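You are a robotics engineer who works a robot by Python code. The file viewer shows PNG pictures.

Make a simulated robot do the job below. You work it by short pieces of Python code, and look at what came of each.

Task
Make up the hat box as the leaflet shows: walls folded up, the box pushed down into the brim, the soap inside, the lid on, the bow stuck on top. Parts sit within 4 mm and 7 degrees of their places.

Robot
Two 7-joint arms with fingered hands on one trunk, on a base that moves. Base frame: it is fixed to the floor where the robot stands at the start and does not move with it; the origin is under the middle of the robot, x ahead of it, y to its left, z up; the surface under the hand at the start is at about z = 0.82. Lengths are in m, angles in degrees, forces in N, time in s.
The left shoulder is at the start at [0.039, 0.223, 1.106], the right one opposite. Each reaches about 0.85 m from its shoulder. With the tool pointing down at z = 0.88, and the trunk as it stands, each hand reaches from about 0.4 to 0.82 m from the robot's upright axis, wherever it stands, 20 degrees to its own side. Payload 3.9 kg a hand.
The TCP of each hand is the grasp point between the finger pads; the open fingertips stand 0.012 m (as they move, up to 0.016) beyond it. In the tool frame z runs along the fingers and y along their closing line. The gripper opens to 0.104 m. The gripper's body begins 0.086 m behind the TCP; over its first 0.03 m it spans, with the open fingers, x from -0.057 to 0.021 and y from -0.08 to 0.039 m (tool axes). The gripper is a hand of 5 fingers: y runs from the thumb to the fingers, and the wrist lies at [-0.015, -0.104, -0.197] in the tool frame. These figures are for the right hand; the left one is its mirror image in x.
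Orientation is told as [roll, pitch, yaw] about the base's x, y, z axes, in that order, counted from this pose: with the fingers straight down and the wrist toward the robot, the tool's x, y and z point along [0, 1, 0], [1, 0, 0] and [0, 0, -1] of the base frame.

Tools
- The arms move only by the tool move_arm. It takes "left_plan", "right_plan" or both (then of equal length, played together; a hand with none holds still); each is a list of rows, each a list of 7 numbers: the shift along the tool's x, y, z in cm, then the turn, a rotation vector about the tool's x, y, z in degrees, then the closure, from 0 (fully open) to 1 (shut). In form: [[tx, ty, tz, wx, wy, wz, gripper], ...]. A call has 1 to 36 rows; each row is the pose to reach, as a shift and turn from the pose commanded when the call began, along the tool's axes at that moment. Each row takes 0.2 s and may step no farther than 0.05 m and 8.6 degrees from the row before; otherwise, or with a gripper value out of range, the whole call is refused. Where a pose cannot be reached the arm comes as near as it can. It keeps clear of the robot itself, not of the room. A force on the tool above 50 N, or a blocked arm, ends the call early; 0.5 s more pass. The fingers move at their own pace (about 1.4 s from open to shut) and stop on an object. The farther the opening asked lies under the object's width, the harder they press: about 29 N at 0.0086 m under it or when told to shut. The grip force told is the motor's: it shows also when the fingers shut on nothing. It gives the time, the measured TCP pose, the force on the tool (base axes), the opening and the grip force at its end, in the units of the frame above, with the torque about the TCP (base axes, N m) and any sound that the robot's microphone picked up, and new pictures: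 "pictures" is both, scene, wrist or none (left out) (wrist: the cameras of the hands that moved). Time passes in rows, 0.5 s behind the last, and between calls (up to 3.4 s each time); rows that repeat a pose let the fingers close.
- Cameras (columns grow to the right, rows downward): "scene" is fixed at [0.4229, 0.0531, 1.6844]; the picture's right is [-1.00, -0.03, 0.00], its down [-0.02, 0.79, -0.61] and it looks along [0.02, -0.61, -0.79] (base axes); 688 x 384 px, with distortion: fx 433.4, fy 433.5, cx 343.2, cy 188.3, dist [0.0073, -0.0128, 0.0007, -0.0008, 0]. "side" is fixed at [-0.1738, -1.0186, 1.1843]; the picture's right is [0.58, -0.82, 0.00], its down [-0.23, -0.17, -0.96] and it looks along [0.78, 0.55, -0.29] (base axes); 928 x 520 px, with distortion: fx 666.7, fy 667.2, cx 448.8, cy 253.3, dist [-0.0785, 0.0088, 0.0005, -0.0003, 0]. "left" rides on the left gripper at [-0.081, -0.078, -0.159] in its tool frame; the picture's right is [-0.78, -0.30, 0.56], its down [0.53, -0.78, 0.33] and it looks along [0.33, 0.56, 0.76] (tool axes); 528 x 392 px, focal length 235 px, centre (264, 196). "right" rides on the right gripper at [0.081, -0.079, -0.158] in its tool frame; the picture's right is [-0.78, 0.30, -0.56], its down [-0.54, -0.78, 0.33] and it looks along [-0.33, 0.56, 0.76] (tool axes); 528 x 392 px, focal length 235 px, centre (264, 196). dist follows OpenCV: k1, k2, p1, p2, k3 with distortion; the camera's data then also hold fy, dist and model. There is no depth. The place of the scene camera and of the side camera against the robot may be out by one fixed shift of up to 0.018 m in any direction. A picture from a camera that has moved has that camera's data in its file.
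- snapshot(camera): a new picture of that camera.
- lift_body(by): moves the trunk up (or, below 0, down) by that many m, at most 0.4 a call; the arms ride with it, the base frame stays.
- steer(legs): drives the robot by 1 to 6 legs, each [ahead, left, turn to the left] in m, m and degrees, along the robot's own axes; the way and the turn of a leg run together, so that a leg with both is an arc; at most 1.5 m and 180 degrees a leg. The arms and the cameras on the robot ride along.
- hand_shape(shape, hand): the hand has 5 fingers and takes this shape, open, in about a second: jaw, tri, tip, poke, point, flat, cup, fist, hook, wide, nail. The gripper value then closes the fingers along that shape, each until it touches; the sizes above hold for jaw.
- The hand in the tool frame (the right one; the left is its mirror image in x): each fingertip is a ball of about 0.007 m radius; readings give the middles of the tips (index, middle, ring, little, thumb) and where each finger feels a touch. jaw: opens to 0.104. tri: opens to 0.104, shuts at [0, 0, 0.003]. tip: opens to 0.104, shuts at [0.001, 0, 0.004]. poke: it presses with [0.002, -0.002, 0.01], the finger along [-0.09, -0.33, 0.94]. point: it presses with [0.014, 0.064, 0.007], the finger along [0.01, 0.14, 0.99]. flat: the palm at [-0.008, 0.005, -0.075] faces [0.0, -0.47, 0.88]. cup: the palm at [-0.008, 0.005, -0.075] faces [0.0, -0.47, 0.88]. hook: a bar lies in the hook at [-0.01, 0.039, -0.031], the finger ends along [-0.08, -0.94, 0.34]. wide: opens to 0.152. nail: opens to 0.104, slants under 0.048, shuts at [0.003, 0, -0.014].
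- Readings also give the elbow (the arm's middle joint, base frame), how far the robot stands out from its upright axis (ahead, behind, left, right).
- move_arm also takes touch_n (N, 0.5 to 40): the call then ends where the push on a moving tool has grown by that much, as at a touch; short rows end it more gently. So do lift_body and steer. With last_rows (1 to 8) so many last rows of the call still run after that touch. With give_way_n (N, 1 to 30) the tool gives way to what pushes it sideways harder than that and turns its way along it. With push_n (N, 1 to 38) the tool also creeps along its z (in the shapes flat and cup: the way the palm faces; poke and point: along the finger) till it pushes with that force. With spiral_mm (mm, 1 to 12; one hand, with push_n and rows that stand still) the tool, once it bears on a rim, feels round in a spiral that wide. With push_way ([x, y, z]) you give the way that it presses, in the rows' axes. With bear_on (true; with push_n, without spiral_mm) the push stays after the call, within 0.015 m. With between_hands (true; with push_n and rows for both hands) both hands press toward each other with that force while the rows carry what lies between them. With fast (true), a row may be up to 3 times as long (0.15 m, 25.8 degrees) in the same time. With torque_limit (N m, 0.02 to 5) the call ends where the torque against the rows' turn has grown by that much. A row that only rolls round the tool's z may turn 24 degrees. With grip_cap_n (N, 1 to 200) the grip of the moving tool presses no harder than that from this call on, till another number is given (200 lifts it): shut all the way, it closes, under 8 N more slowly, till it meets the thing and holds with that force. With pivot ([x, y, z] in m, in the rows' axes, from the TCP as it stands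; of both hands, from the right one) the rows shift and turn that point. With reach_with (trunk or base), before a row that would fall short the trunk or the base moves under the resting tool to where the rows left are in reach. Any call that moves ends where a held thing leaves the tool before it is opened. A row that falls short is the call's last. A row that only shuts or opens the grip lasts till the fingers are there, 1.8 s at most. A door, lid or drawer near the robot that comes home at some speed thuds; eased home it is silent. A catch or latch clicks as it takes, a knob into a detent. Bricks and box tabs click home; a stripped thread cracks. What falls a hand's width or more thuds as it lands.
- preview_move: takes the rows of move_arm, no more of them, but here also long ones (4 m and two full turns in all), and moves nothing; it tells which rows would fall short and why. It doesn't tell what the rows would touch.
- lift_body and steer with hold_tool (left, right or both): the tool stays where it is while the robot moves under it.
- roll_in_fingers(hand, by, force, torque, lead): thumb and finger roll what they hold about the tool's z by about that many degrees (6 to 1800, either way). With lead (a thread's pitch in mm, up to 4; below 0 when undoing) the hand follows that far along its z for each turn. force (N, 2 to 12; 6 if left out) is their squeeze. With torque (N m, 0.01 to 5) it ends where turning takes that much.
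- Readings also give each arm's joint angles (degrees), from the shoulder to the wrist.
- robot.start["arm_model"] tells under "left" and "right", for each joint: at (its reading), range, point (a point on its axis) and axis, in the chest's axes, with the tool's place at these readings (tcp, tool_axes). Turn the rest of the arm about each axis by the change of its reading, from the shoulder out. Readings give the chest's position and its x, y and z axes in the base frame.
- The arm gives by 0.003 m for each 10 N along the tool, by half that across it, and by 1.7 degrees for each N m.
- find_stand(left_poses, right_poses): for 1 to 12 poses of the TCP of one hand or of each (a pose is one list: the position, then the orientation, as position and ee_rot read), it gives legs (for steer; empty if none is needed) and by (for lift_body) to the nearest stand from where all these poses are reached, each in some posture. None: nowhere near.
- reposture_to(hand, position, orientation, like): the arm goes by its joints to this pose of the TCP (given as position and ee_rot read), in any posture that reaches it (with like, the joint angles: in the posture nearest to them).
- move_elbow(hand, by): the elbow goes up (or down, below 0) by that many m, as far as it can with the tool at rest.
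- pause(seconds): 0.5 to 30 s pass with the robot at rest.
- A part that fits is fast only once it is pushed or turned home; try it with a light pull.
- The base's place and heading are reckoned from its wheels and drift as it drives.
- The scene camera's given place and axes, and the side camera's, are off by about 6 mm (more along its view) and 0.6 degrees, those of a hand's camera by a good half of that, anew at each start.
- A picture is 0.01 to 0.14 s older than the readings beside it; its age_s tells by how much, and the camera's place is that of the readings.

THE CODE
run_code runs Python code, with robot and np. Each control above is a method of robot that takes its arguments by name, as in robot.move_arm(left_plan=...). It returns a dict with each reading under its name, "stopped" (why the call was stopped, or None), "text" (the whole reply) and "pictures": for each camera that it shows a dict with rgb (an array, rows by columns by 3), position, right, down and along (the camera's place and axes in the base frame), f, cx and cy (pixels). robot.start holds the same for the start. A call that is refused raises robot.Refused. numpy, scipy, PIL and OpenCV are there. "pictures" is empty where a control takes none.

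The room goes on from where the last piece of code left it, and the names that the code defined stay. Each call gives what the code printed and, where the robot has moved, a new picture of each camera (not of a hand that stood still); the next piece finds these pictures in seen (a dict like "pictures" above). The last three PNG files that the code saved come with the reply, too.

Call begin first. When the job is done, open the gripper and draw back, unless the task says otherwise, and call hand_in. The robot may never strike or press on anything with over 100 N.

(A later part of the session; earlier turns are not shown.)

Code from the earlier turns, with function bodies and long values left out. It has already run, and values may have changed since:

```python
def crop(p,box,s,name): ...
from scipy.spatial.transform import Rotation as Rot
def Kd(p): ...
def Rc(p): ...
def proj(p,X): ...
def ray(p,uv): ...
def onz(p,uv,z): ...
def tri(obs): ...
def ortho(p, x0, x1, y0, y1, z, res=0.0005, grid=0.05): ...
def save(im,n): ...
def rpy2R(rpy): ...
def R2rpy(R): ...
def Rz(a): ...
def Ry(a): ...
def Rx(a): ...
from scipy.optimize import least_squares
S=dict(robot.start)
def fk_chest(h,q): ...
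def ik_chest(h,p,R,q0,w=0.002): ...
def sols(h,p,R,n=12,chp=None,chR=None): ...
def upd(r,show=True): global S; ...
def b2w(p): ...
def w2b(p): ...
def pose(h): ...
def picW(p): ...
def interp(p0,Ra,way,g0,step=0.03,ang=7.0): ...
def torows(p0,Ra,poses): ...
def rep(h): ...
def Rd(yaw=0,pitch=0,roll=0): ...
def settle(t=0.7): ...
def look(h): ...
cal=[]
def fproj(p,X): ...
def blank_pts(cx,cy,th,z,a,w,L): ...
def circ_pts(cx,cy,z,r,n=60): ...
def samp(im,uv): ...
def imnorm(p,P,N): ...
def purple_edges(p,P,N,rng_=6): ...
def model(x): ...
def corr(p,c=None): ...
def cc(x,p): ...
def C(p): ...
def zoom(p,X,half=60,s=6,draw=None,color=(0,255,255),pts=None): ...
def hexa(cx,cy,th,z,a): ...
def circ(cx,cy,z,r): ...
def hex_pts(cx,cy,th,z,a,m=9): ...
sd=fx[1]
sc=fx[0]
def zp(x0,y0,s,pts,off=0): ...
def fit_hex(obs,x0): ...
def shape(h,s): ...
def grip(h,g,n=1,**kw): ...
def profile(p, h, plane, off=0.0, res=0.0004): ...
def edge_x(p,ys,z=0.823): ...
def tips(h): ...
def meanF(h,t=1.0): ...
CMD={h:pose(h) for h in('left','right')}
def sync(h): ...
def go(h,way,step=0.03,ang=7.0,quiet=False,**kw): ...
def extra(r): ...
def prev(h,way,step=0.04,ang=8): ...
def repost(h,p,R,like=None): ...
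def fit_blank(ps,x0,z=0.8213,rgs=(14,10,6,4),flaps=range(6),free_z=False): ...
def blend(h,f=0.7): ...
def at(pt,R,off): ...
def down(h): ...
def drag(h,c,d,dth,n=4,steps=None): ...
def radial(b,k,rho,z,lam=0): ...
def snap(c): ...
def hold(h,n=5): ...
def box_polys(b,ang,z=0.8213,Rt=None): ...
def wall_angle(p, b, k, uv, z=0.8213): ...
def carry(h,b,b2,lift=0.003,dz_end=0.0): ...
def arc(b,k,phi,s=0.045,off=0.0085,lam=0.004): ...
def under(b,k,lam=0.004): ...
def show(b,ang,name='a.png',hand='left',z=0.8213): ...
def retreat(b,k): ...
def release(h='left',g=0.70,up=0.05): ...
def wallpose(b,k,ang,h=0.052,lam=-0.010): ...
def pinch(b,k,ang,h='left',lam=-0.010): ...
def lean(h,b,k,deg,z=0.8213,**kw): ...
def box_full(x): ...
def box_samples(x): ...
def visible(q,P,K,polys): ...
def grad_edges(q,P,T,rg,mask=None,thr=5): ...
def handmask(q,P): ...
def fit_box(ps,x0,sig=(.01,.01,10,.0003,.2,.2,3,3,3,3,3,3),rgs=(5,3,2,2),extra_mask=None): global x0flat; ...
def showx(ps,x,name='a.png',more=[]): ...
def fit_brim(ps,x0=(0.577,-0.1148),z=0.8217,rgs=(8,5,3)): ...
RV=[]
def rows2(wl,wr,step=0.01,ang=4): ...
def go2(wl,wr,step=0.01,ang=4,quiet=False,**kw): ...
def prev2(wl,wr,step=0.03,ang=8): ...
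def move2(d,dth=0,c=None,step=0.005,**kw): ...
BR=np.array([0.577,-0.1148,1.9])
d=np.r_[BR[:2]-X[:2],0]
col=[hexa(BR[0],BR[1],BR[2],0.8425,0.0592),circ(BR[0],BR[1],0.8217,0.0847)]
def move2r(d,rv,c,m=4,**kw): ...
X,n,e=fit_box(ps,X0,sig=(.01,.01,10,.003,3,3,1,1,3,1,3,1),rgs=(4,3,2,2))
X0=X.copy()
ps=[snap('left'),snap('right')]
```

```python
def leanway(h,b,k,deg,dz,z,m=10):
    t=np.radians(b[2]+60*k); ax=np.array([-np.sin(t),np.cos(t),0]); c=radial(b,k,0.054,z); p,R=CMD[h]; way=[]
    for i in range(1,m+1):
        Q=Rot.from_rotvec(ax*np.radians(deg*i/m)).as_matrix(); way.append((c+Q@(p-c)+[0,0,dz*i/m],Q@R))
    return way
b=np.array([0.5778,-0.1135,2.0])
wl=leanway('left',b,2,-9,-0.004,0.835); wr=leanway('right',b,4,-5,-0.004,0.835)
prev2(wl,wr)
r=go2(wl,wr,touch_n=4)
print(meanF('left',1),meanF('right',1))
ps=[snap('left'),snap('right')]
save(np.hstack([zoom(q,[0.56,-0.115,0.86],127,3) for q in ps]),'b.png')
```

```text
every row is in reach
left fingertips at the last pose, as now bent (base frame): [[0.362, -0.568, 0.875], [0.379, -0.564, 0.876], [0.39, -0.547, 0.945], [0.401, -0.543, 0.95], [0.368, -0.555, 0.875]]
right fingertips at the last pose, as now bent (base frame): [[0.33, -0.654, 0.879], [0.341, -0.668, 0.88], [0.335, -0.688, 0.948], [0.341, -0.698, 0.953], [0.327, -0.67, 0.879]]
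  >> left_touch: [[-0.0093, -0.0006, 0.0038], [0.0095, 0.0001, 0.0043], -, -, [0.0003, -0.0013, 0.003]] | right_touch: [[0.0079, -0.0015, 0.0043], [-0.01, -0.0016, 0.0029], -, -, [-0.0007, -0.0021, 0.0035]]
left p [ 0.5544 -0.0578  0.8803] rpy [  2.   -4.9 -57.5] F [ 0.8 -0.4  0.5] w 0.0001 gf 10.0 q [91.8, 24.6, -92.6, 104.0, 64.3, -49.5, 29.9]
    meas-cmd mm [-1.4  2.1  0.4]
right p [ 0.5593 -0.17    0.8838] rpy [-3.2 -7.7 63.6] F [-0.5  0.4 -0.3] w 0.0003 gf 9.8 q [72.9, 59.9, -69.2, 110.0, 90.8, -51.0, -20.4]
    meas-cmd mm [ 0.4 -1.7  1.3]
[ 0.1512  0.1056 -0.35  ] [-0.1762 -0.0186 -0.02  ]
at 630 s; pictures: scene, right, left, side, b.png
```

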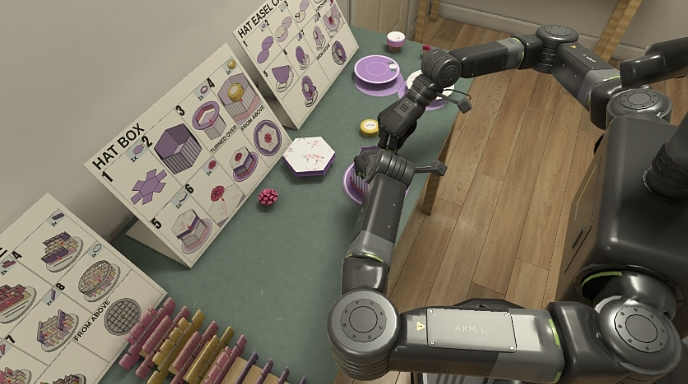

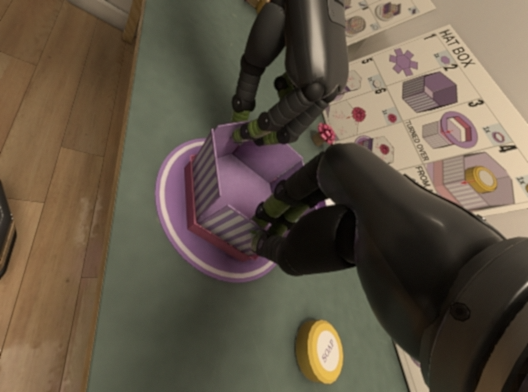

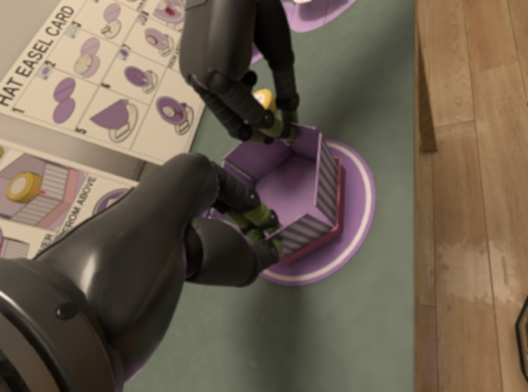

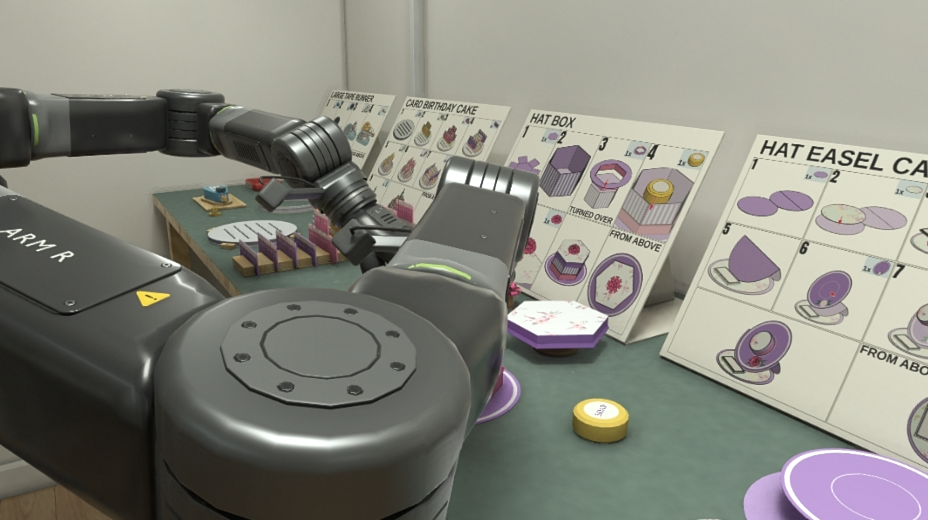

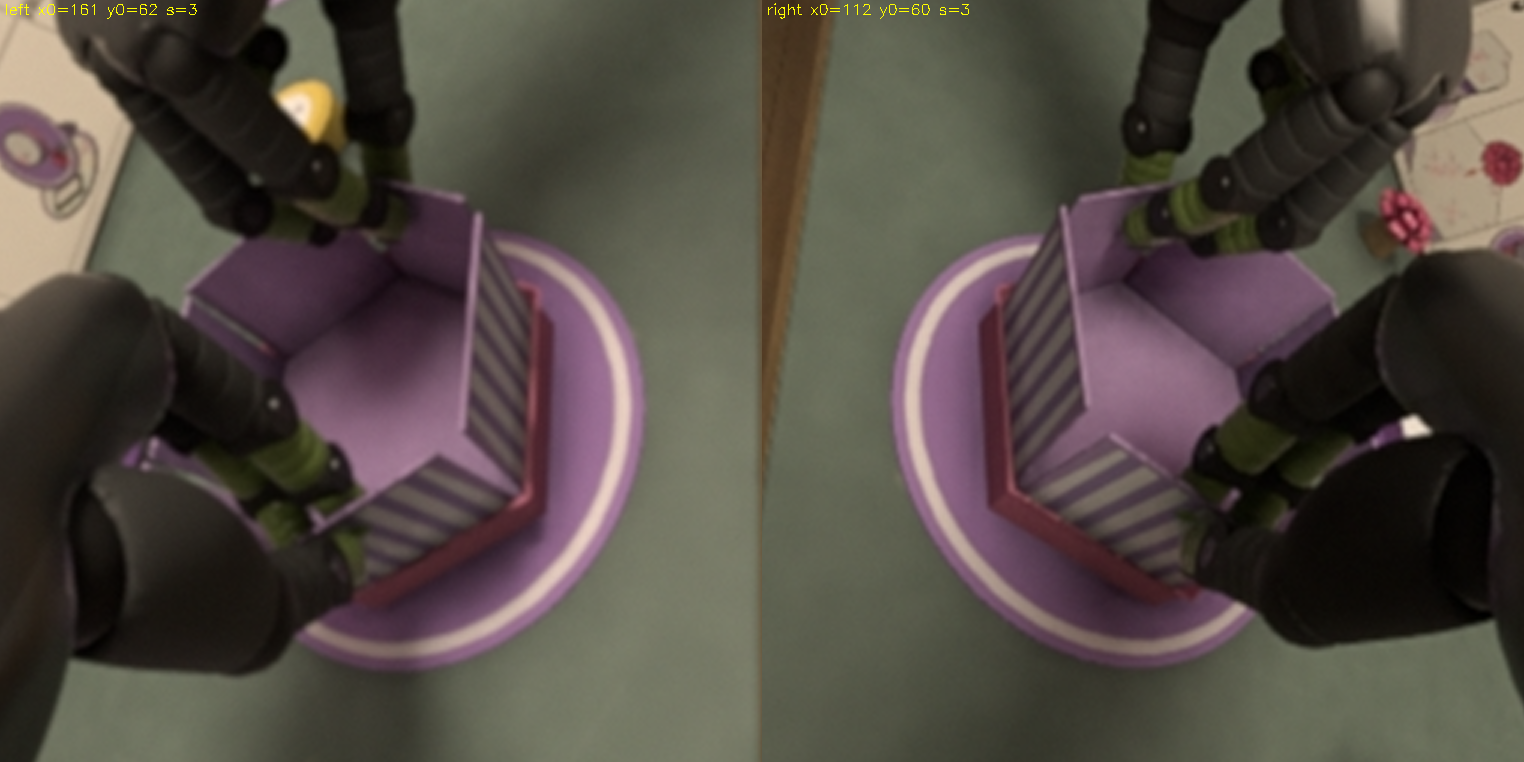

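```python
wl=leanway('left',b,2,-2,-0.0105,0.831,m=14); wr=leanway('right',b,4,-2,-0.0115,0.831,m=14)
r=go2(wl,wr,touch_n=5)
print(meanF('left',1),meanF('right',1))
ps=[snap('left'),snap('right')]
X0=np.array([0.5778,-0.1135,2.0,0.822,0,0,88,87,87,87,87,87])
X,n,e=fit_box(ps,X0,sig=(.004,.004,3,.005,3,3,2,2,3,2,3,2),rgs=(4,3,2,2)); print(X,n,e)
showx(ps,X,'a.png')
```

```text
STOPPED: stopped in row 14 (left hand): the force on the tool changed by as much as was asked; the commanded pose now lies on the row's line, as far along as the tool got
  >> left_touch: [[-0.0082, 0.0001, 0.0042], [0.0091, -0.0002, 0.0028], -, -, [0.0001, -0.0015, 0.0032]] | right_touch: [[0.0082, -0.0002, 0.0038], [-0.0098, -0.0014, 0.0029], -, -, [-0.001, -0.0012, 0.0036]]
left p [ 0.5566 -0.0617  0.8722] rpy [  2.1  -3.1 -57.4] F [ 1.1 -0.6  1.8] w 0.0001 gf 9.3 q [91.5, 23.1, -93.0, 101.9, 65.3, -50.3, 28.8]
    meas-cmd mm [0. 0. 0.]
right p [ 0.5597 -0.1674  0.8736] rpy [-3.2 -5.7 63.7] F [-0.3  0.2  1.6] w 0.0003 gf 10.0 q [72.9, 58.4, -70.0, 109.1, 88.9, -52.4, -19.4]
    meas-cmd mm [0. 0. 0.]
[-0.0588  0.3002  2.08  ] [-0.2399  0.2148  1.03  ]
[ 0.5759 -0.1141  1.7987  0.8219  1.4725 -0.0996 91.4707 87.6673 87.0595 88.0114 90.6434 89.6479] 91 0.4753993981577997
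at 636 s; pictures: scene, right, left, side, a.png
```

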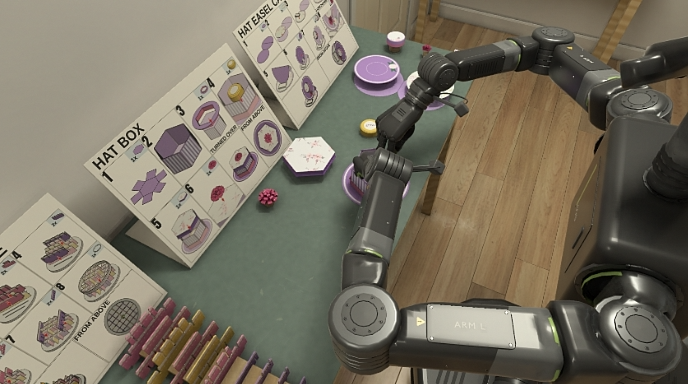

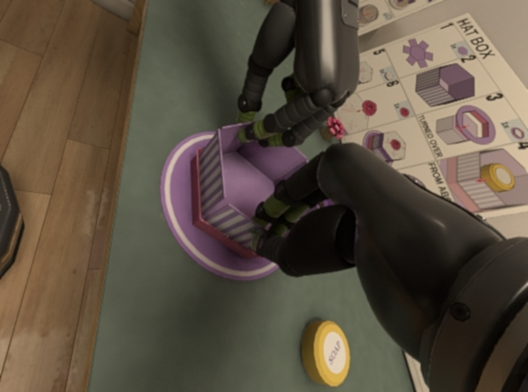

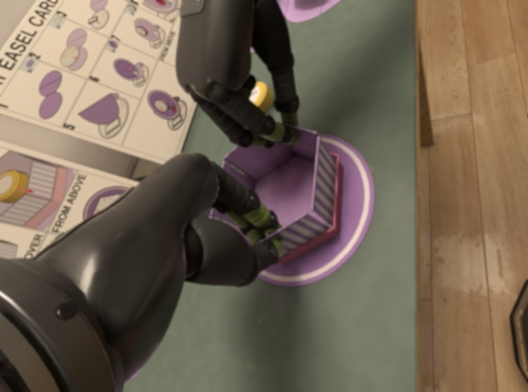

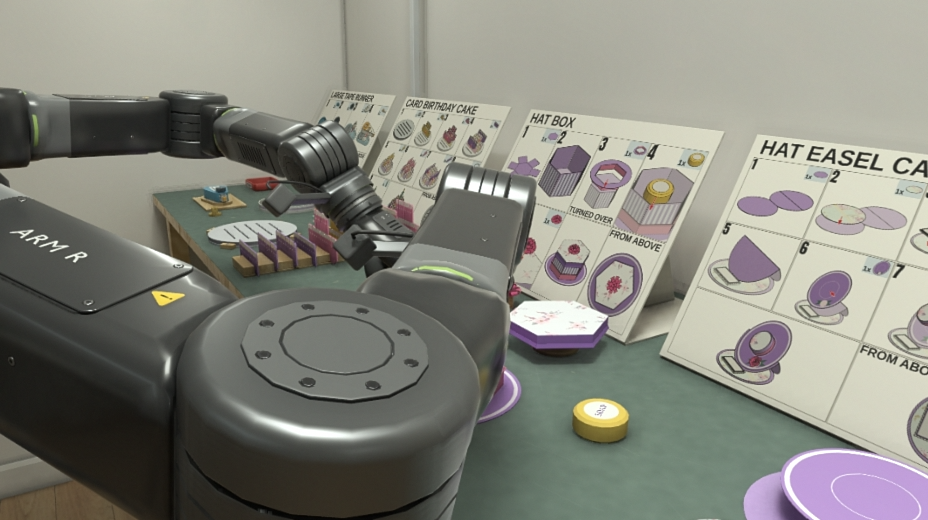

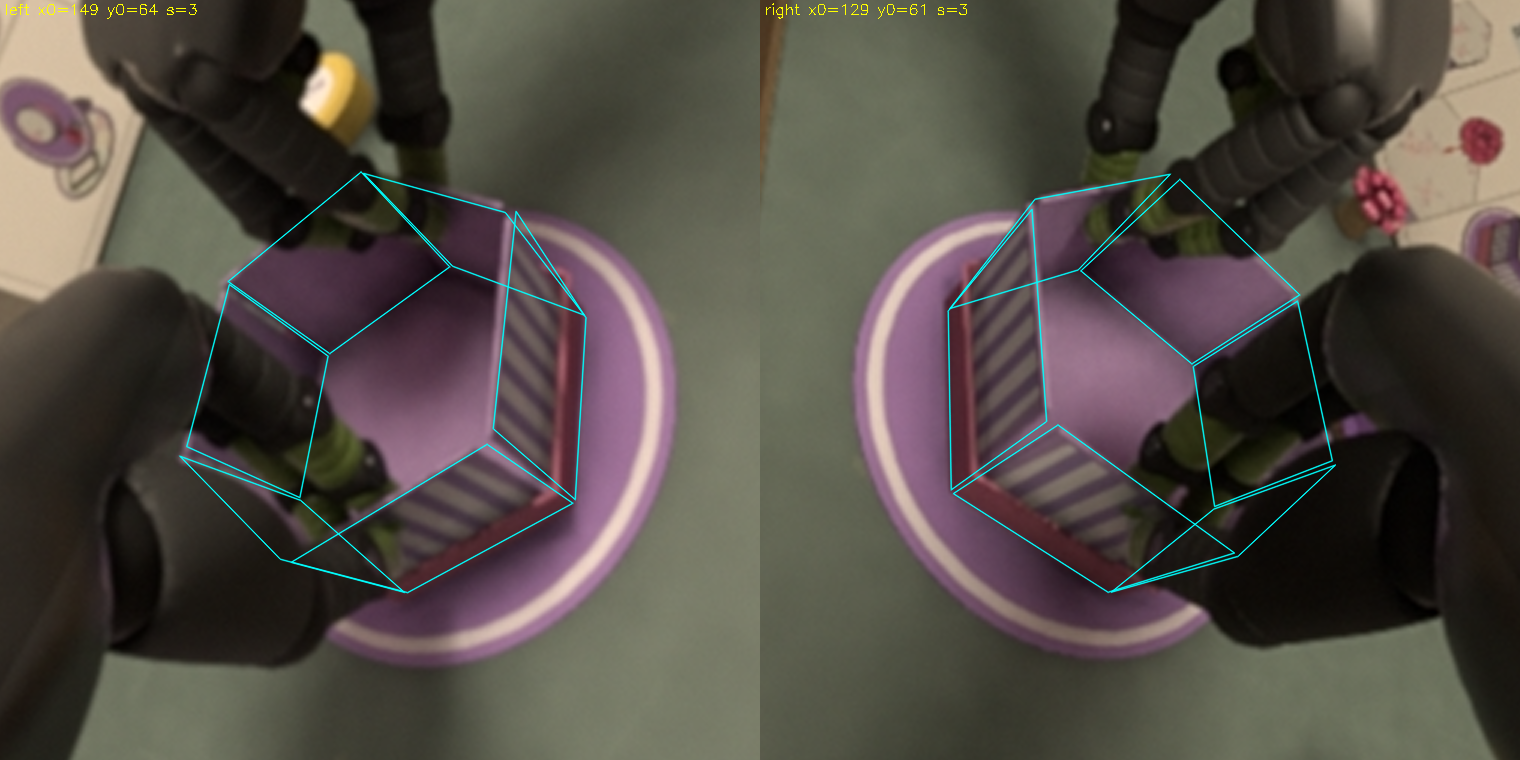

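```python
go2([(None,None,0.85)],[(None,None,0.85)],quiet=True); settle(0.5)
pl_,pr_=CMD['left'][0],CMD['right'][0]
go2([(pl_+[0,0,0.03],None,None,6)],[(pr_+[0,0,0.03],None,None,6)],touch_n=4,quiet=True)
go2([(pl_+[0,0.05,0.09],None,None,5)],[(pr_+[0,-0.05,0.09],None,None,5)],step=0.03,quiet=True)
go('left',[([0.57,0.03,1.0],Rd(-20))],quiet=True); go('right',[([0.57,-0.27,1.01],Rd(15))],quiet=True)
r=upd(robot.move_elbow(hand='right',by=0.25)); extra(r); blend('left'); blend('right')
ps=[snap('side'),snap('left'),snap('right'),snap('scene')]
for q in ps: print(q['cam'],fit_brim([q],rgs=(4,3)))
save(np.hstack([zoom(ps[0],[0.577,-0.115,0.85],95,4),zoom(ps[1],[0.577,-0.115,0.85],95,4)]),'a.png')
```

```text
>> left_mean force: [0.19, 0.06, 0.59] | right_mean force: [-0.1, 0.17, 0.57]
  >> right hand out of reach, approached as far as the arm can: row 1
side (array([ 0.5784, -0.1131]), 63, 0.14)
left (array([ 0.5773, -0.1129]), 67, 0.05)
right (array([ 0.5781, -0.1121]), 63, 0.08)
scene (array([ 0.579 , -0.1137]), 14, 0.05)
at 648 s; pictures: scene, right, left, side, a.png
```

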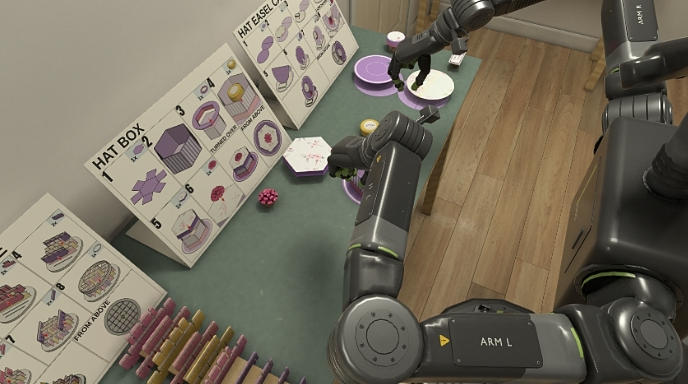

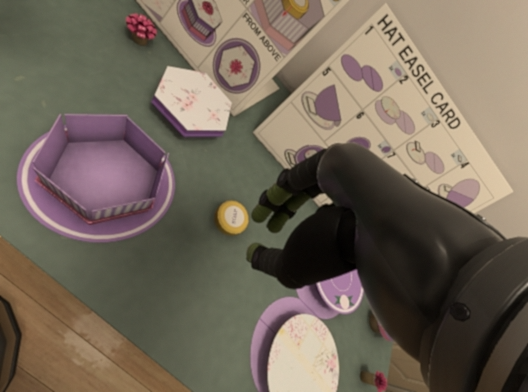

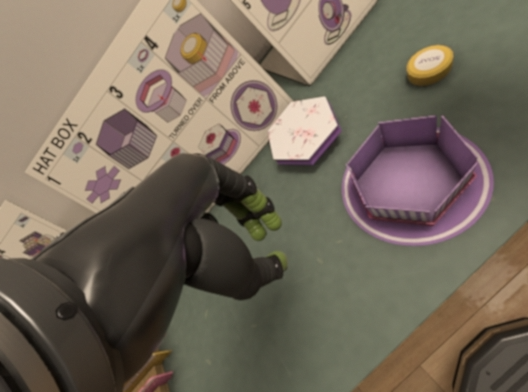

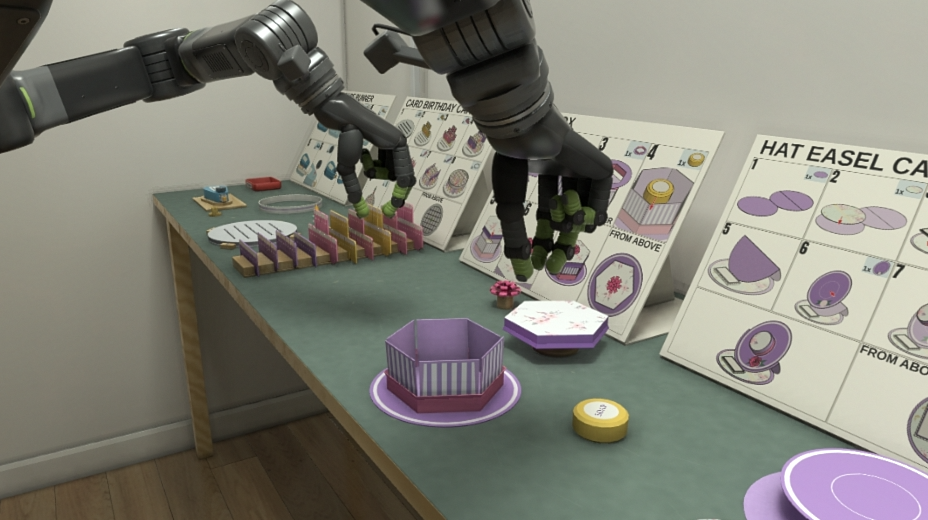

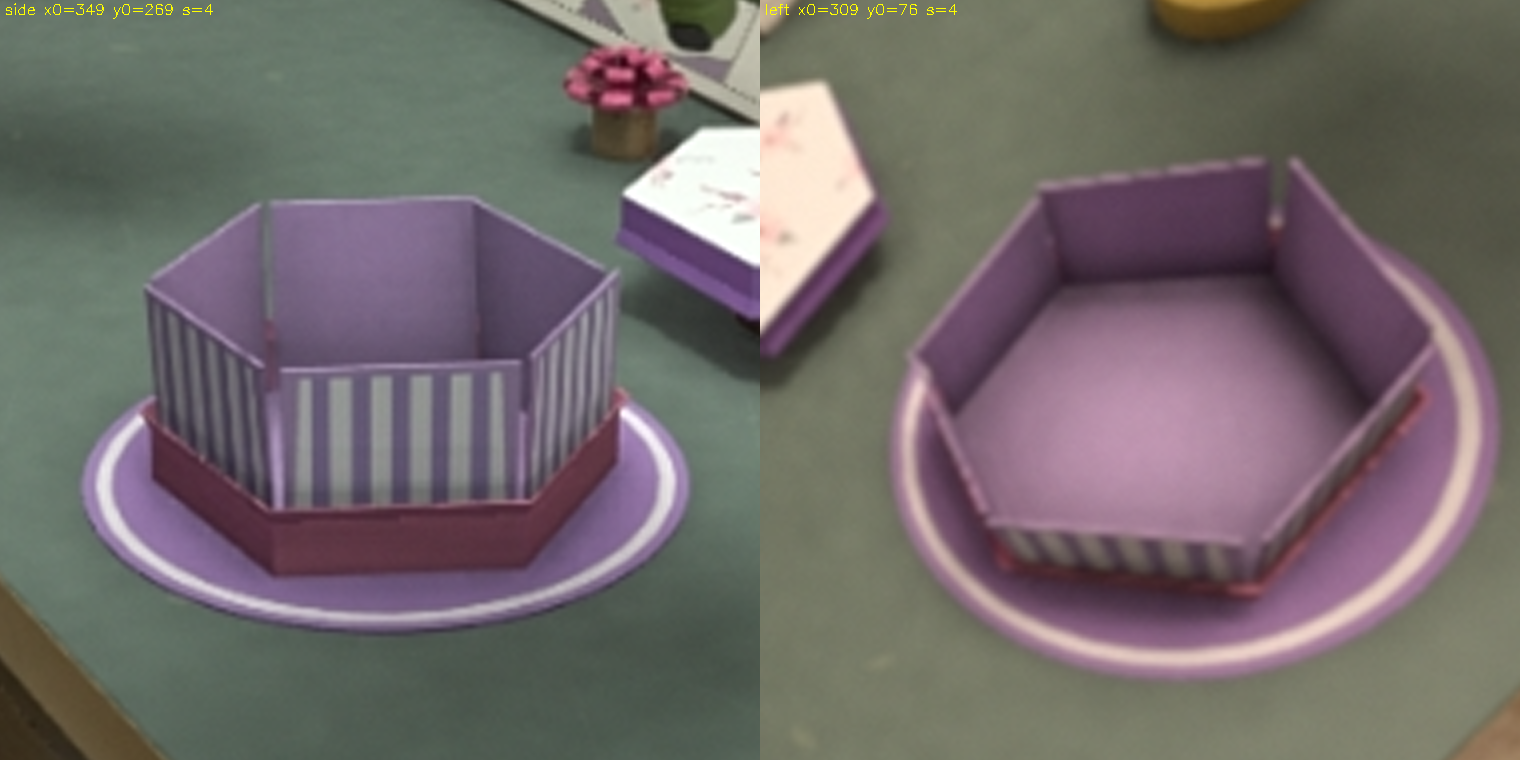

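```python
def collar_mask(q,P):
    # hide outer bottom edges (behind the collar)
    d=P[:,:2]-np.array([0.578,-0.113]); v=q['position'][:2]-P[:,:2]
    return ~((P[:,2]<0.845)&((d*v).sum(1)>-0.0005))
X0=np.array([0.578,-0.113,2.0,0.8217,0,0,88,88,87,87,87,88])
X,n,e=fit_box(ps[:3],X0,sig=(.002,.002,3,.003,2,2,3,3,3,3,3,3),rgs=(4,3,2,2),extra_mask=collar_mask); print(X,n,e)
showx([ps[0],ps[2]],X,'a.png')
go('left',[([0.50,0.25,1.03],Rd(-10))],quiet=True)
shape('right','jaw'); grip('right',1.0,grip_cap_n=200); settle(); print(S['right_fingertips'])
```

```text
[ 0.5779 -0.1122  2.4791  0.8214  0.245   0.262  93.4907 88.5277 87.069  85.6745 87.7301 89.3098] 206 0.3646710193977939
  >> left_mean force: [-0.02, 0.08, -0.01] | right_mean force: [-0.03, 0.06, 0.03]
[[0.0084, 0.0033, 0.0042], [-0.0105, 0.0021, 0.003], [-0.0281, 0.003, 0.0005], [-0.0432, 0.0062, -0.0119], [-0.0008, 0.0023, 0.0003]]
at 656 s; pictures: scene, right, left, side, a.png
```

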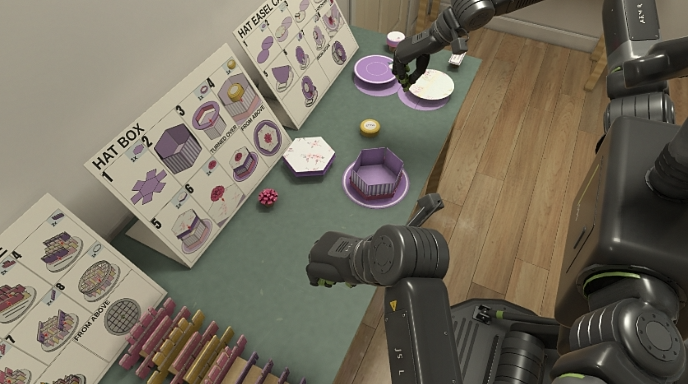

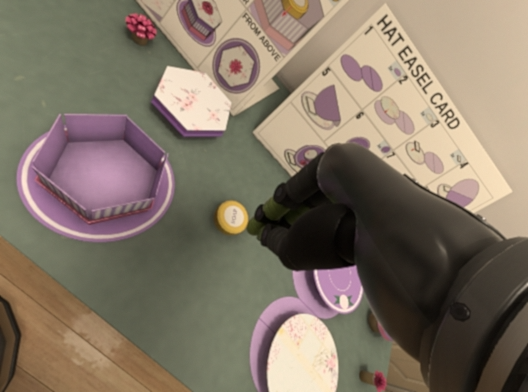

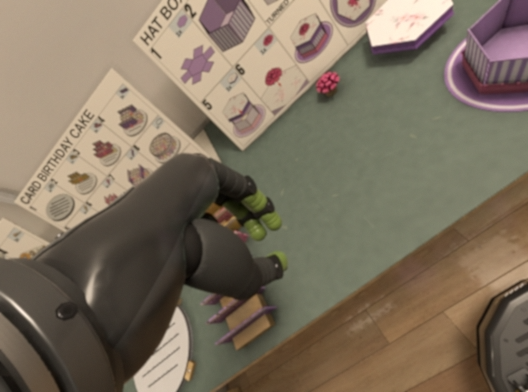

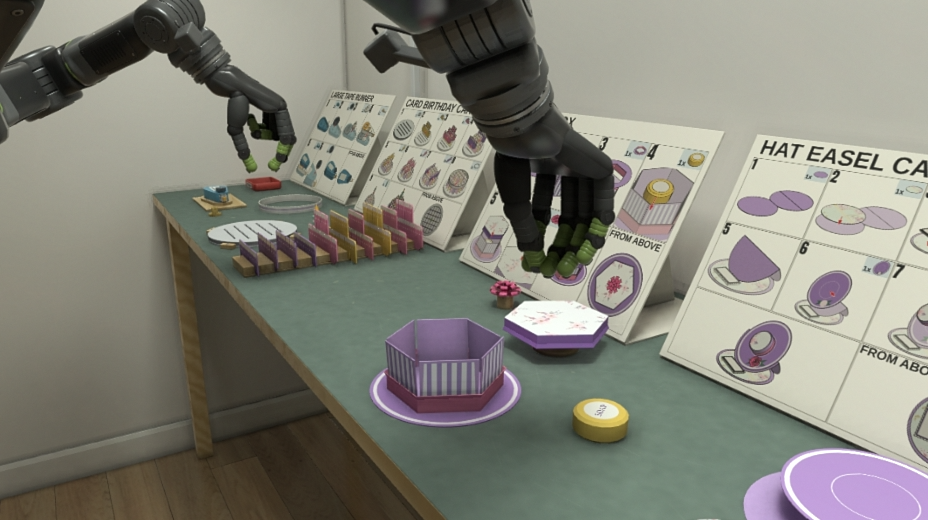

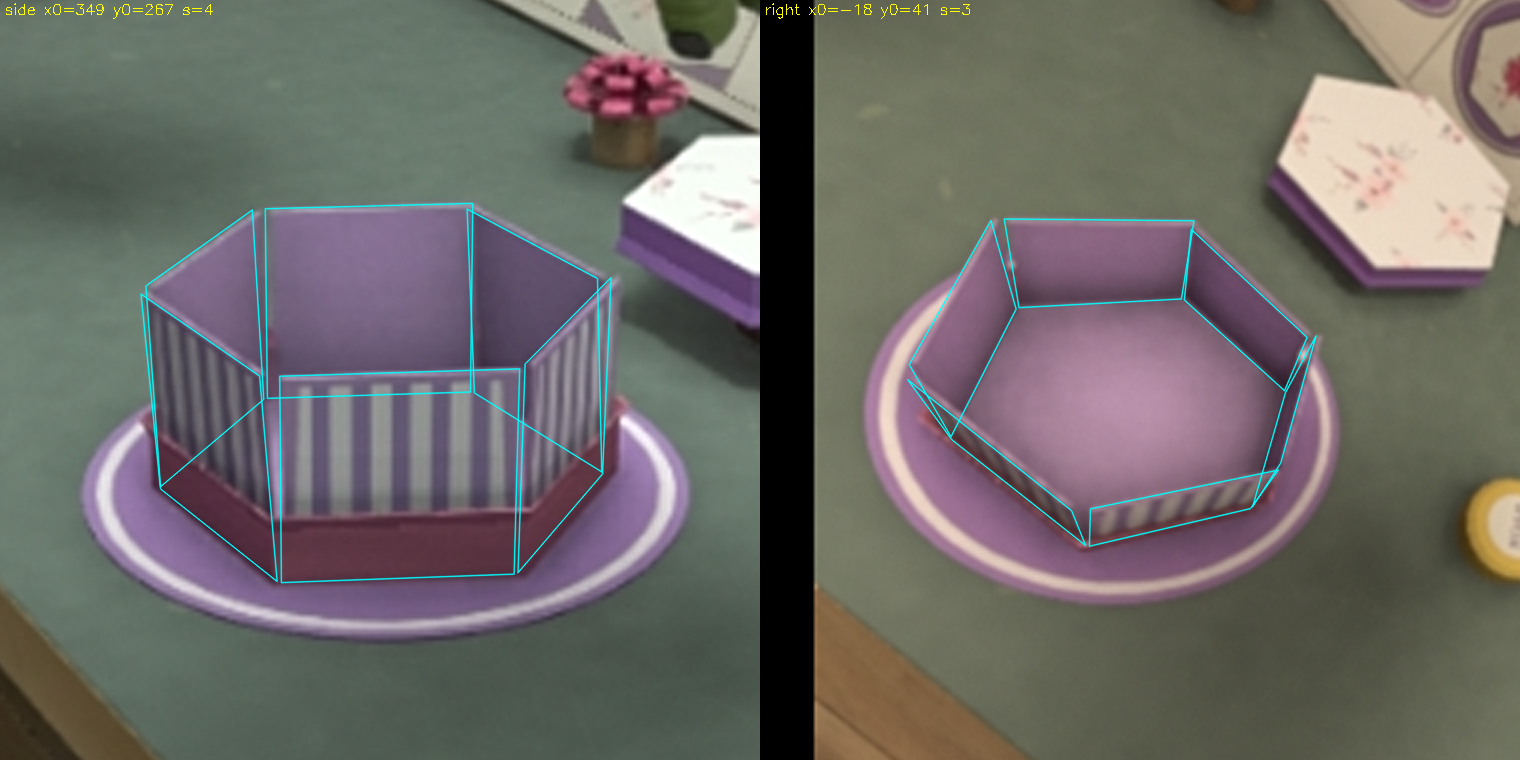

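```python
BX=np.array([0.5782,-0.1128])
R=Rd(2,0,0); off=np.array([-0.011,0.009,0])
p=np.r_[BX,0]-R@off
go('right',[(p+[0,0,0.95],R)]); blend('right'); go('right',[(p+[0,0,0.905],R)],step=0.01); blend('right')
r=go('right',[(p+[0,0,0.845],R)],step=0.004,touch_n=3)
if not r['stopped']:
    r=go('right',[(p+[0,0,0.826],R)],step=0.001,touch_n=3)
    r=go('right',[(None,None,None,8)],push_n=8); print(tips('right'))
ps=[snap('side'),snap('right')]
save(np.hstack([zoom(ps[0],[0.577,-0.115,0.86],95,4),zoom(ps[1],[0.577,-0.115,0.85],127,3)[:760,:760]]),'a.png')
```

```text
right p [ 0.5683 -0.1024  0.9527] rpy [-0.1  0.1  1.8] F [ 1.3 -0.1 -0.5] w 0.0 gf 29.2 q [128.4, 32.8, -120.6, 116.4, 70.5, -61.7, 87.8]
    meas-cmd mm [-0.6 -0.2  2.7]
right p [ 0.5702 -0.1029  0.905 ] rpy [-0.1  0.1  2. ] F [ 0.5  0.3 -0.1] w 0.0 gf 29.3 q [123.0, 32.2, -123.4, 117.2, 62.2, -60.0, 93.2]
    meas-cmd mm [ 1.4 -0.7 -0. ]
right p [ 0.5677 -0.1032  0.8441] rpy [ 0.  -0.1  2. ] F [ 0.5 -0.1  0.6] w 0.0 gf 29.1 q [114.9, 30.5, -126.5, 116.1, 51.0, -58.5, 100.4]
    meas-cmd mm [-1.1 -1.1 -0.9]
STOPPED: stopped in row 17 (right hand): the force on the tool changed by as much as was asked; the commanded pose now lies on the row's line, as far along as the tool got
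right p [ 0.5692 -0.1006  0.832 ] rpy [ 0.  -0.1  2. ] F [-0.1  0.5  0.2] w 0.0 gf 29.5 q [110.1, 31.5, -123.5, 115.2, 48.2, -60.6, 99.3]
    meas-cmd mm [ 0.4  1.6 -0. ]
  >> left_mean force: [-0.03, 0.1, -0.06] | right_mean force: [-0.13, -0.14, 6.85]
right p [ 0.5685 -0.1012  0.8307] rpy [ 0.  -0.4  2. ] F [0.  0.  7.8] w 0.0 gf 29.1 q [109.8, 31.7, -123.4, 115.2, 47.7, -60.5, 99.4]
    meas-cmd mm [-0.3  0.9  0. ]
[[ 0.5657 -0.0943  0.8289]
 [ 0.5689 -0.1127  0.8286]
 [ 0.5725 -0.1292  0.8302]
 [ 0.5761 -0.1441  0.8426]
 [ 0.5787 -0.1028  0.835 ]]
at 672 s; pictures: scene, right, side, a.png
```

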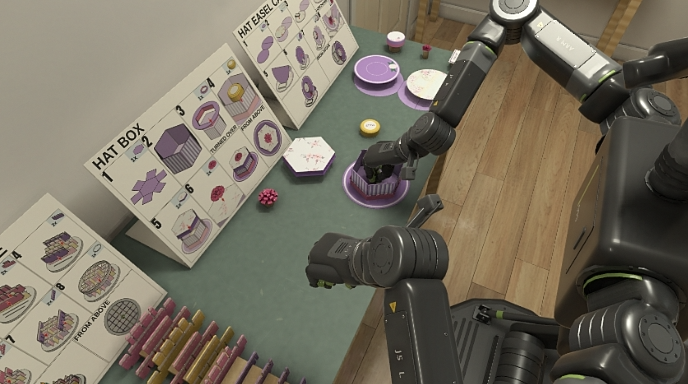

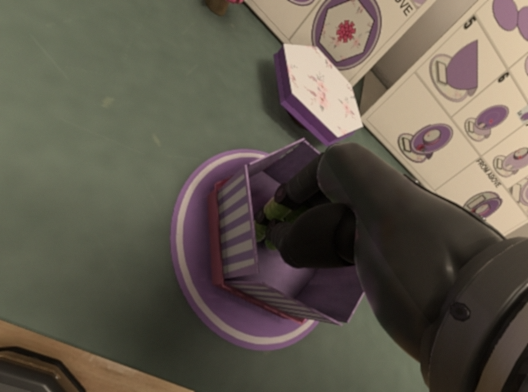

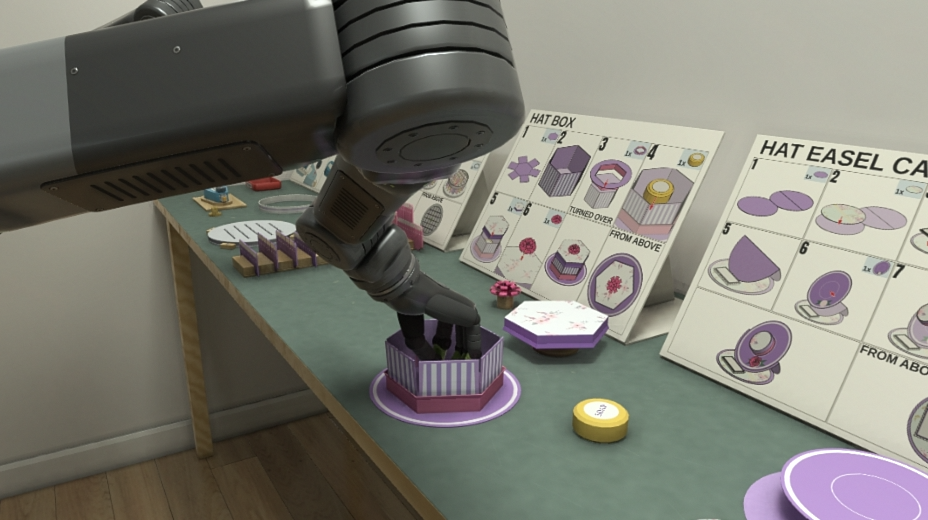

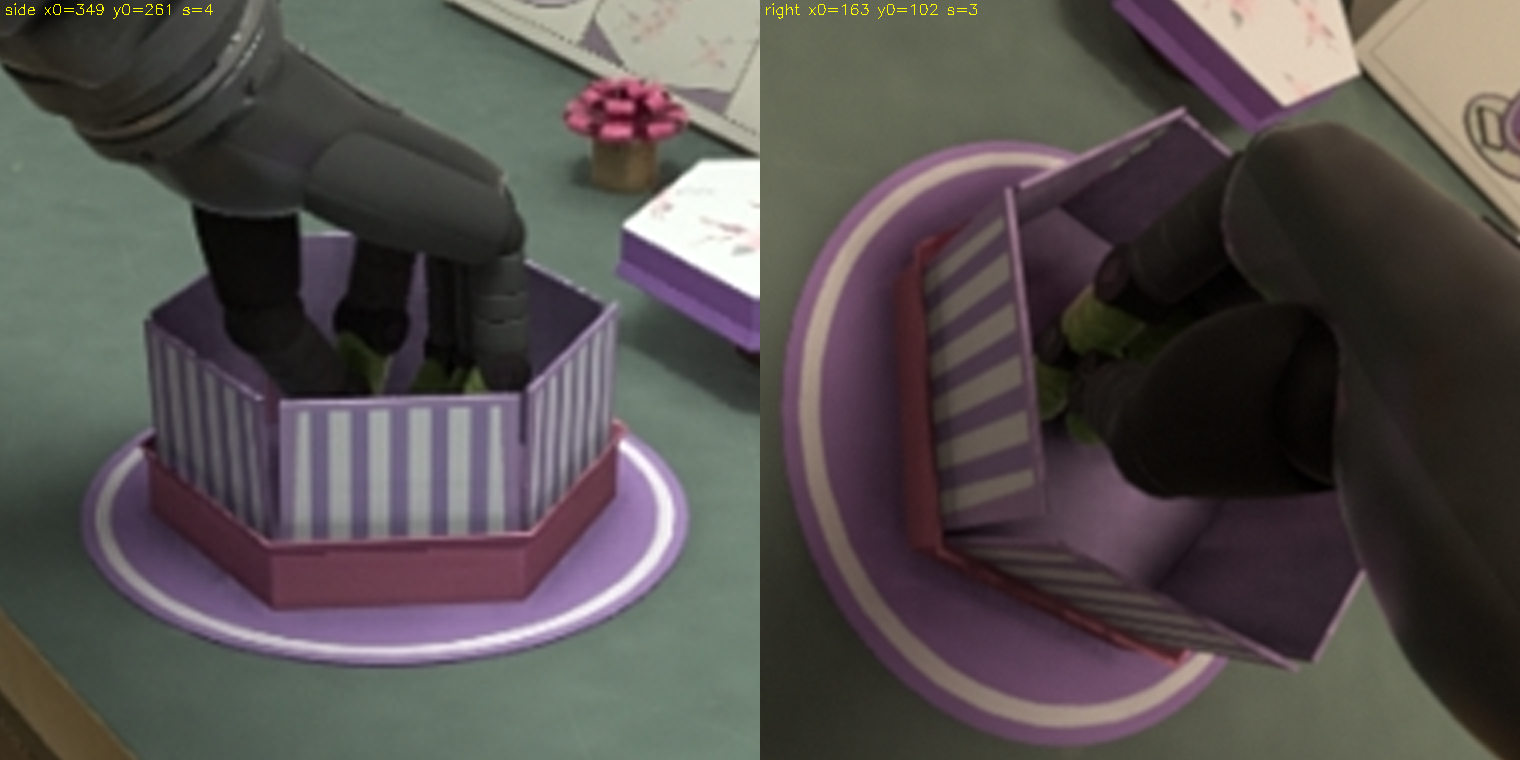

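```python
p,R=CMD['right']; go('right',[(p+[0,0,0.012],None)],step=0.003,quiet=True); go('right',[([p[0],p[1],0.93],None)],step=0.012,quiet=True)
shape('right','tip'); grip('right',0.2)
go('right',[([0.60,-0.31,0.97],Rd(10))],quiet=True); q1=look('right'); blend('right')
def fit_circ(ps,x0,fix=(),rgs=(6,4,3,2),maskf=None,thr=5):
    x=np.array(x0,float); x0=x.copy(); w=np.array([1/0.05]*4); 
    for i in fix: w[i]=1e5
    for rg in rgs:
        P,N=circ_pts(*x,48); T=np.cross(N,[0,0,1.]); obs=[]
        for p in ps:
            q=C(p); m=handmask(q,P)
            if maskf is not None: m&=maskf(q,P,N)
            i,U,Nn=grad_edges(q,P,T,rg,m,thr)
            if len(i): obs.append((q,i,U,Nn))
        def res(x):
            P=circ_pts(*x,48)[0]; return np.r_[np.concatenate([((fproj(q,P[i])-U)*Nn).sum(1) for q,i,U,Nn in obs]),(x-x0)*w]
        s=least_squares(res,x,loss='cauchy',f_scale=0.5,x_scale=[.001]*4); x=s.x
    return x,len(s.fun),round(float(np.median(np.abs(s.fun[:-4]))),2)
c0,e=tri([(C(sd),zp(558,378,9,[(390,290)])[0]),(C(cal[8]),zp(201,163,9,[(1117,350)],720)[0])]); print(c0,e)
ps=[sd,sc,q1,ps[0] if False else RV[0],RV[2]]
lab=fit_circ(ps,[*c0,0.017],rgs=(3,2,2)); print('label',lab)
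rim=fit_circ(ps,[c0[0],c0[1],c0[2]-0.002,0.026],rgs=(3,2,2)); print('rim',rim)
dr=[circ(*lab[0]),circ(*rim[0]),circ(rim[0][0],rim[0][1],0.8207,rim[0][3])]
save(np.hstack([zoom(sd,c0,42,9,dr),zoom(q1,c0,42,9,dr)]),'a.png')
```

```text
>> left_mean force: [-0.09, -0.02, 0.03] | right_mean force: [0.14, 0.15, 0.06]
[ 0.6615 -0.2704  0.8418] [array([-0.6,  0.5]), array([ 0.4, -0.3])]
label (array([ 0.661 , -0.271 ,  0.8429,  0.0171]), 234, 0.25)
rim (array([ 0.6606, -0.2708,  0.8401,  0.0271]), 238, 0.27)
at 683 s; pictures: scene, right, side, a.png
```

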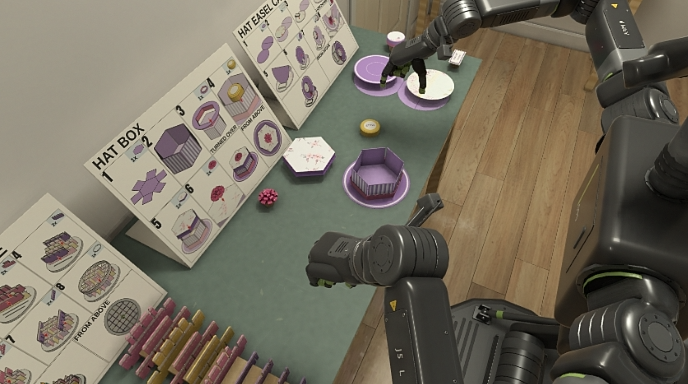

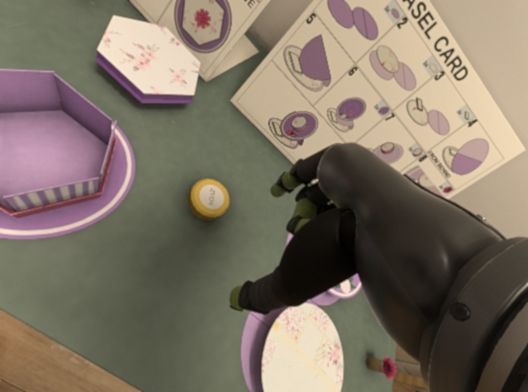

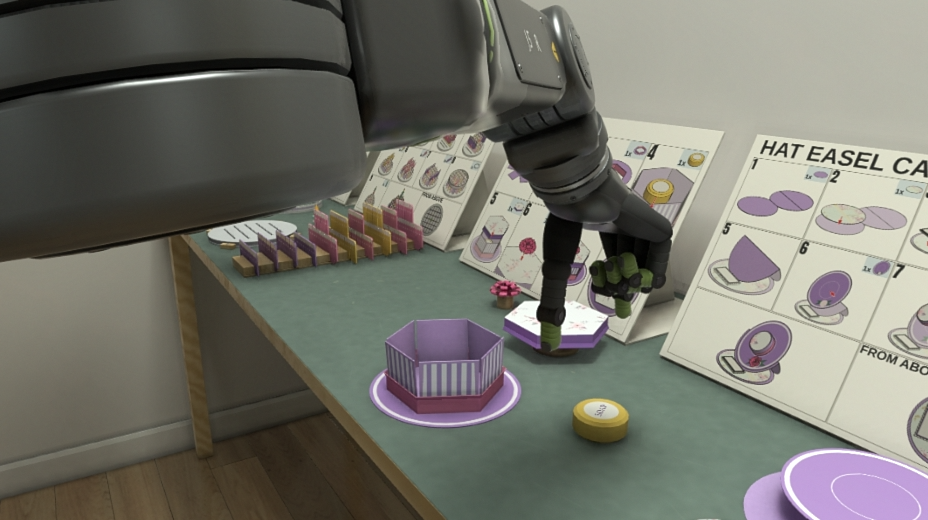

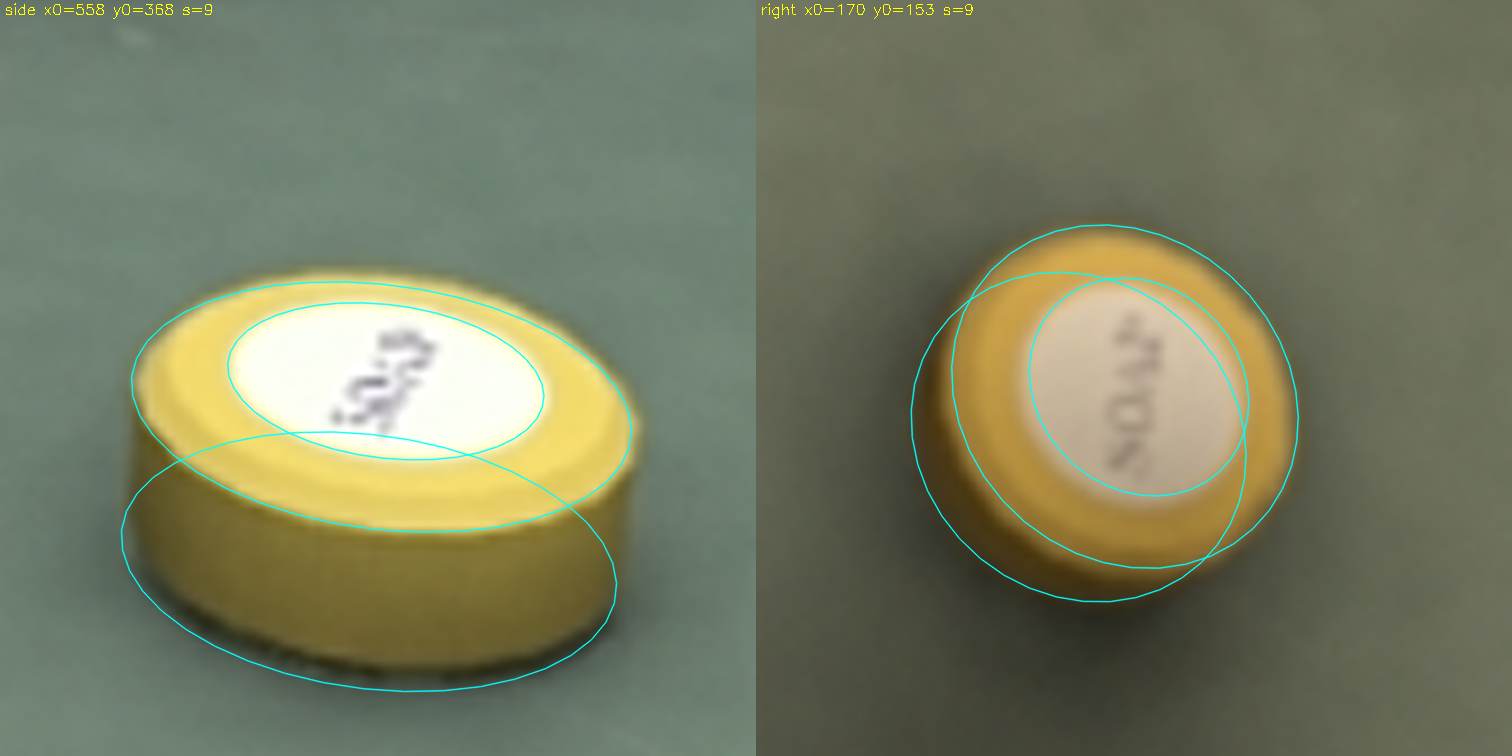

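```python
SO=np.array([0.6606,-0.2708]); RS=Rd(32.5,0,-15); toff=np.array([0,0,0.004])
def tcp(pt,R,off=toff): return np.array(pt,float)-R@off
prev('right',[(tcp([*SO,0.90],RS),RS),(tcp([*SO,0.834],RS),RS),(tcp([*SO,0.93],RS),RS),(tcp([*BX,0.93],RS),RS),(tcp([*BX,0.835],RS),RS)])
go('right',[(tcp([*SO,0.90],RS),RS)]); blend('right'); go('right',[(tcp([*SO,0.862],RS),RS)],step=0.01); blend('right')
r=go('right',[(tcp([*SO,0.834],RS),RS)],step=0.004,touch_n=3); settle(); print(tips('right')[[0,4]])
ps=[snap('side'),snap('right')]
save(np.hstack([zoom(ps[0],[*SO,0.85],76,5,dr),zoom(ps[1],[*SO,0.835],76,5,dr)]),'a.png')
```

```text
every row is in reach
right fingertips at the last pose, as now bent (base frame): [[0.421, -0.611, 0.833], [0.368, -0.615, 0.884], [0.368, -0.63, 0.896], [0.368, -0.639, 0.906], [0.324, -0.628, 0.834]]
right p [ 0.6595 -0.2706  0.9023] rpy [-15.   -0.1  32.4] F [ 0.2  1.  -0.6] w 0.0854 gf 0.1 q [116.1, 52.5, -121.7, 98.2, 74.1, -40.6, 18.7]
    meas-cmd mm [-0.5 -0.6 -1.6]
right p [ 0.6629 -0.2687  0.8631] rpy [-15.   -0.1  32.4] F [0.5 0.3 0. ] w 0.0854 gf 0.2 q [110.7, 51.1, -122.0, 96.7, 68.1, -37.0, 22.8]
    meas-cmd mm [ 2.8  1.3 -2.8]
right p [ 0.6623 -0.27    0.8392] rpy [-15.   -0.1  32.4] F [-0.2  0.1 -0.1] w 0.0854 gf 0.1 q [107.4, 51.0, -121.9, 95.9, 64.3, -35.1, 25.1]
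    meas-cmd mm [ 2.3 -0.   1.3]
[[ 0.7031 -0.2446  0.8346]
 [ 0.6206 -0.2979  0.8353]]
at 690 s; pictures: scene, right, side, a.png
```

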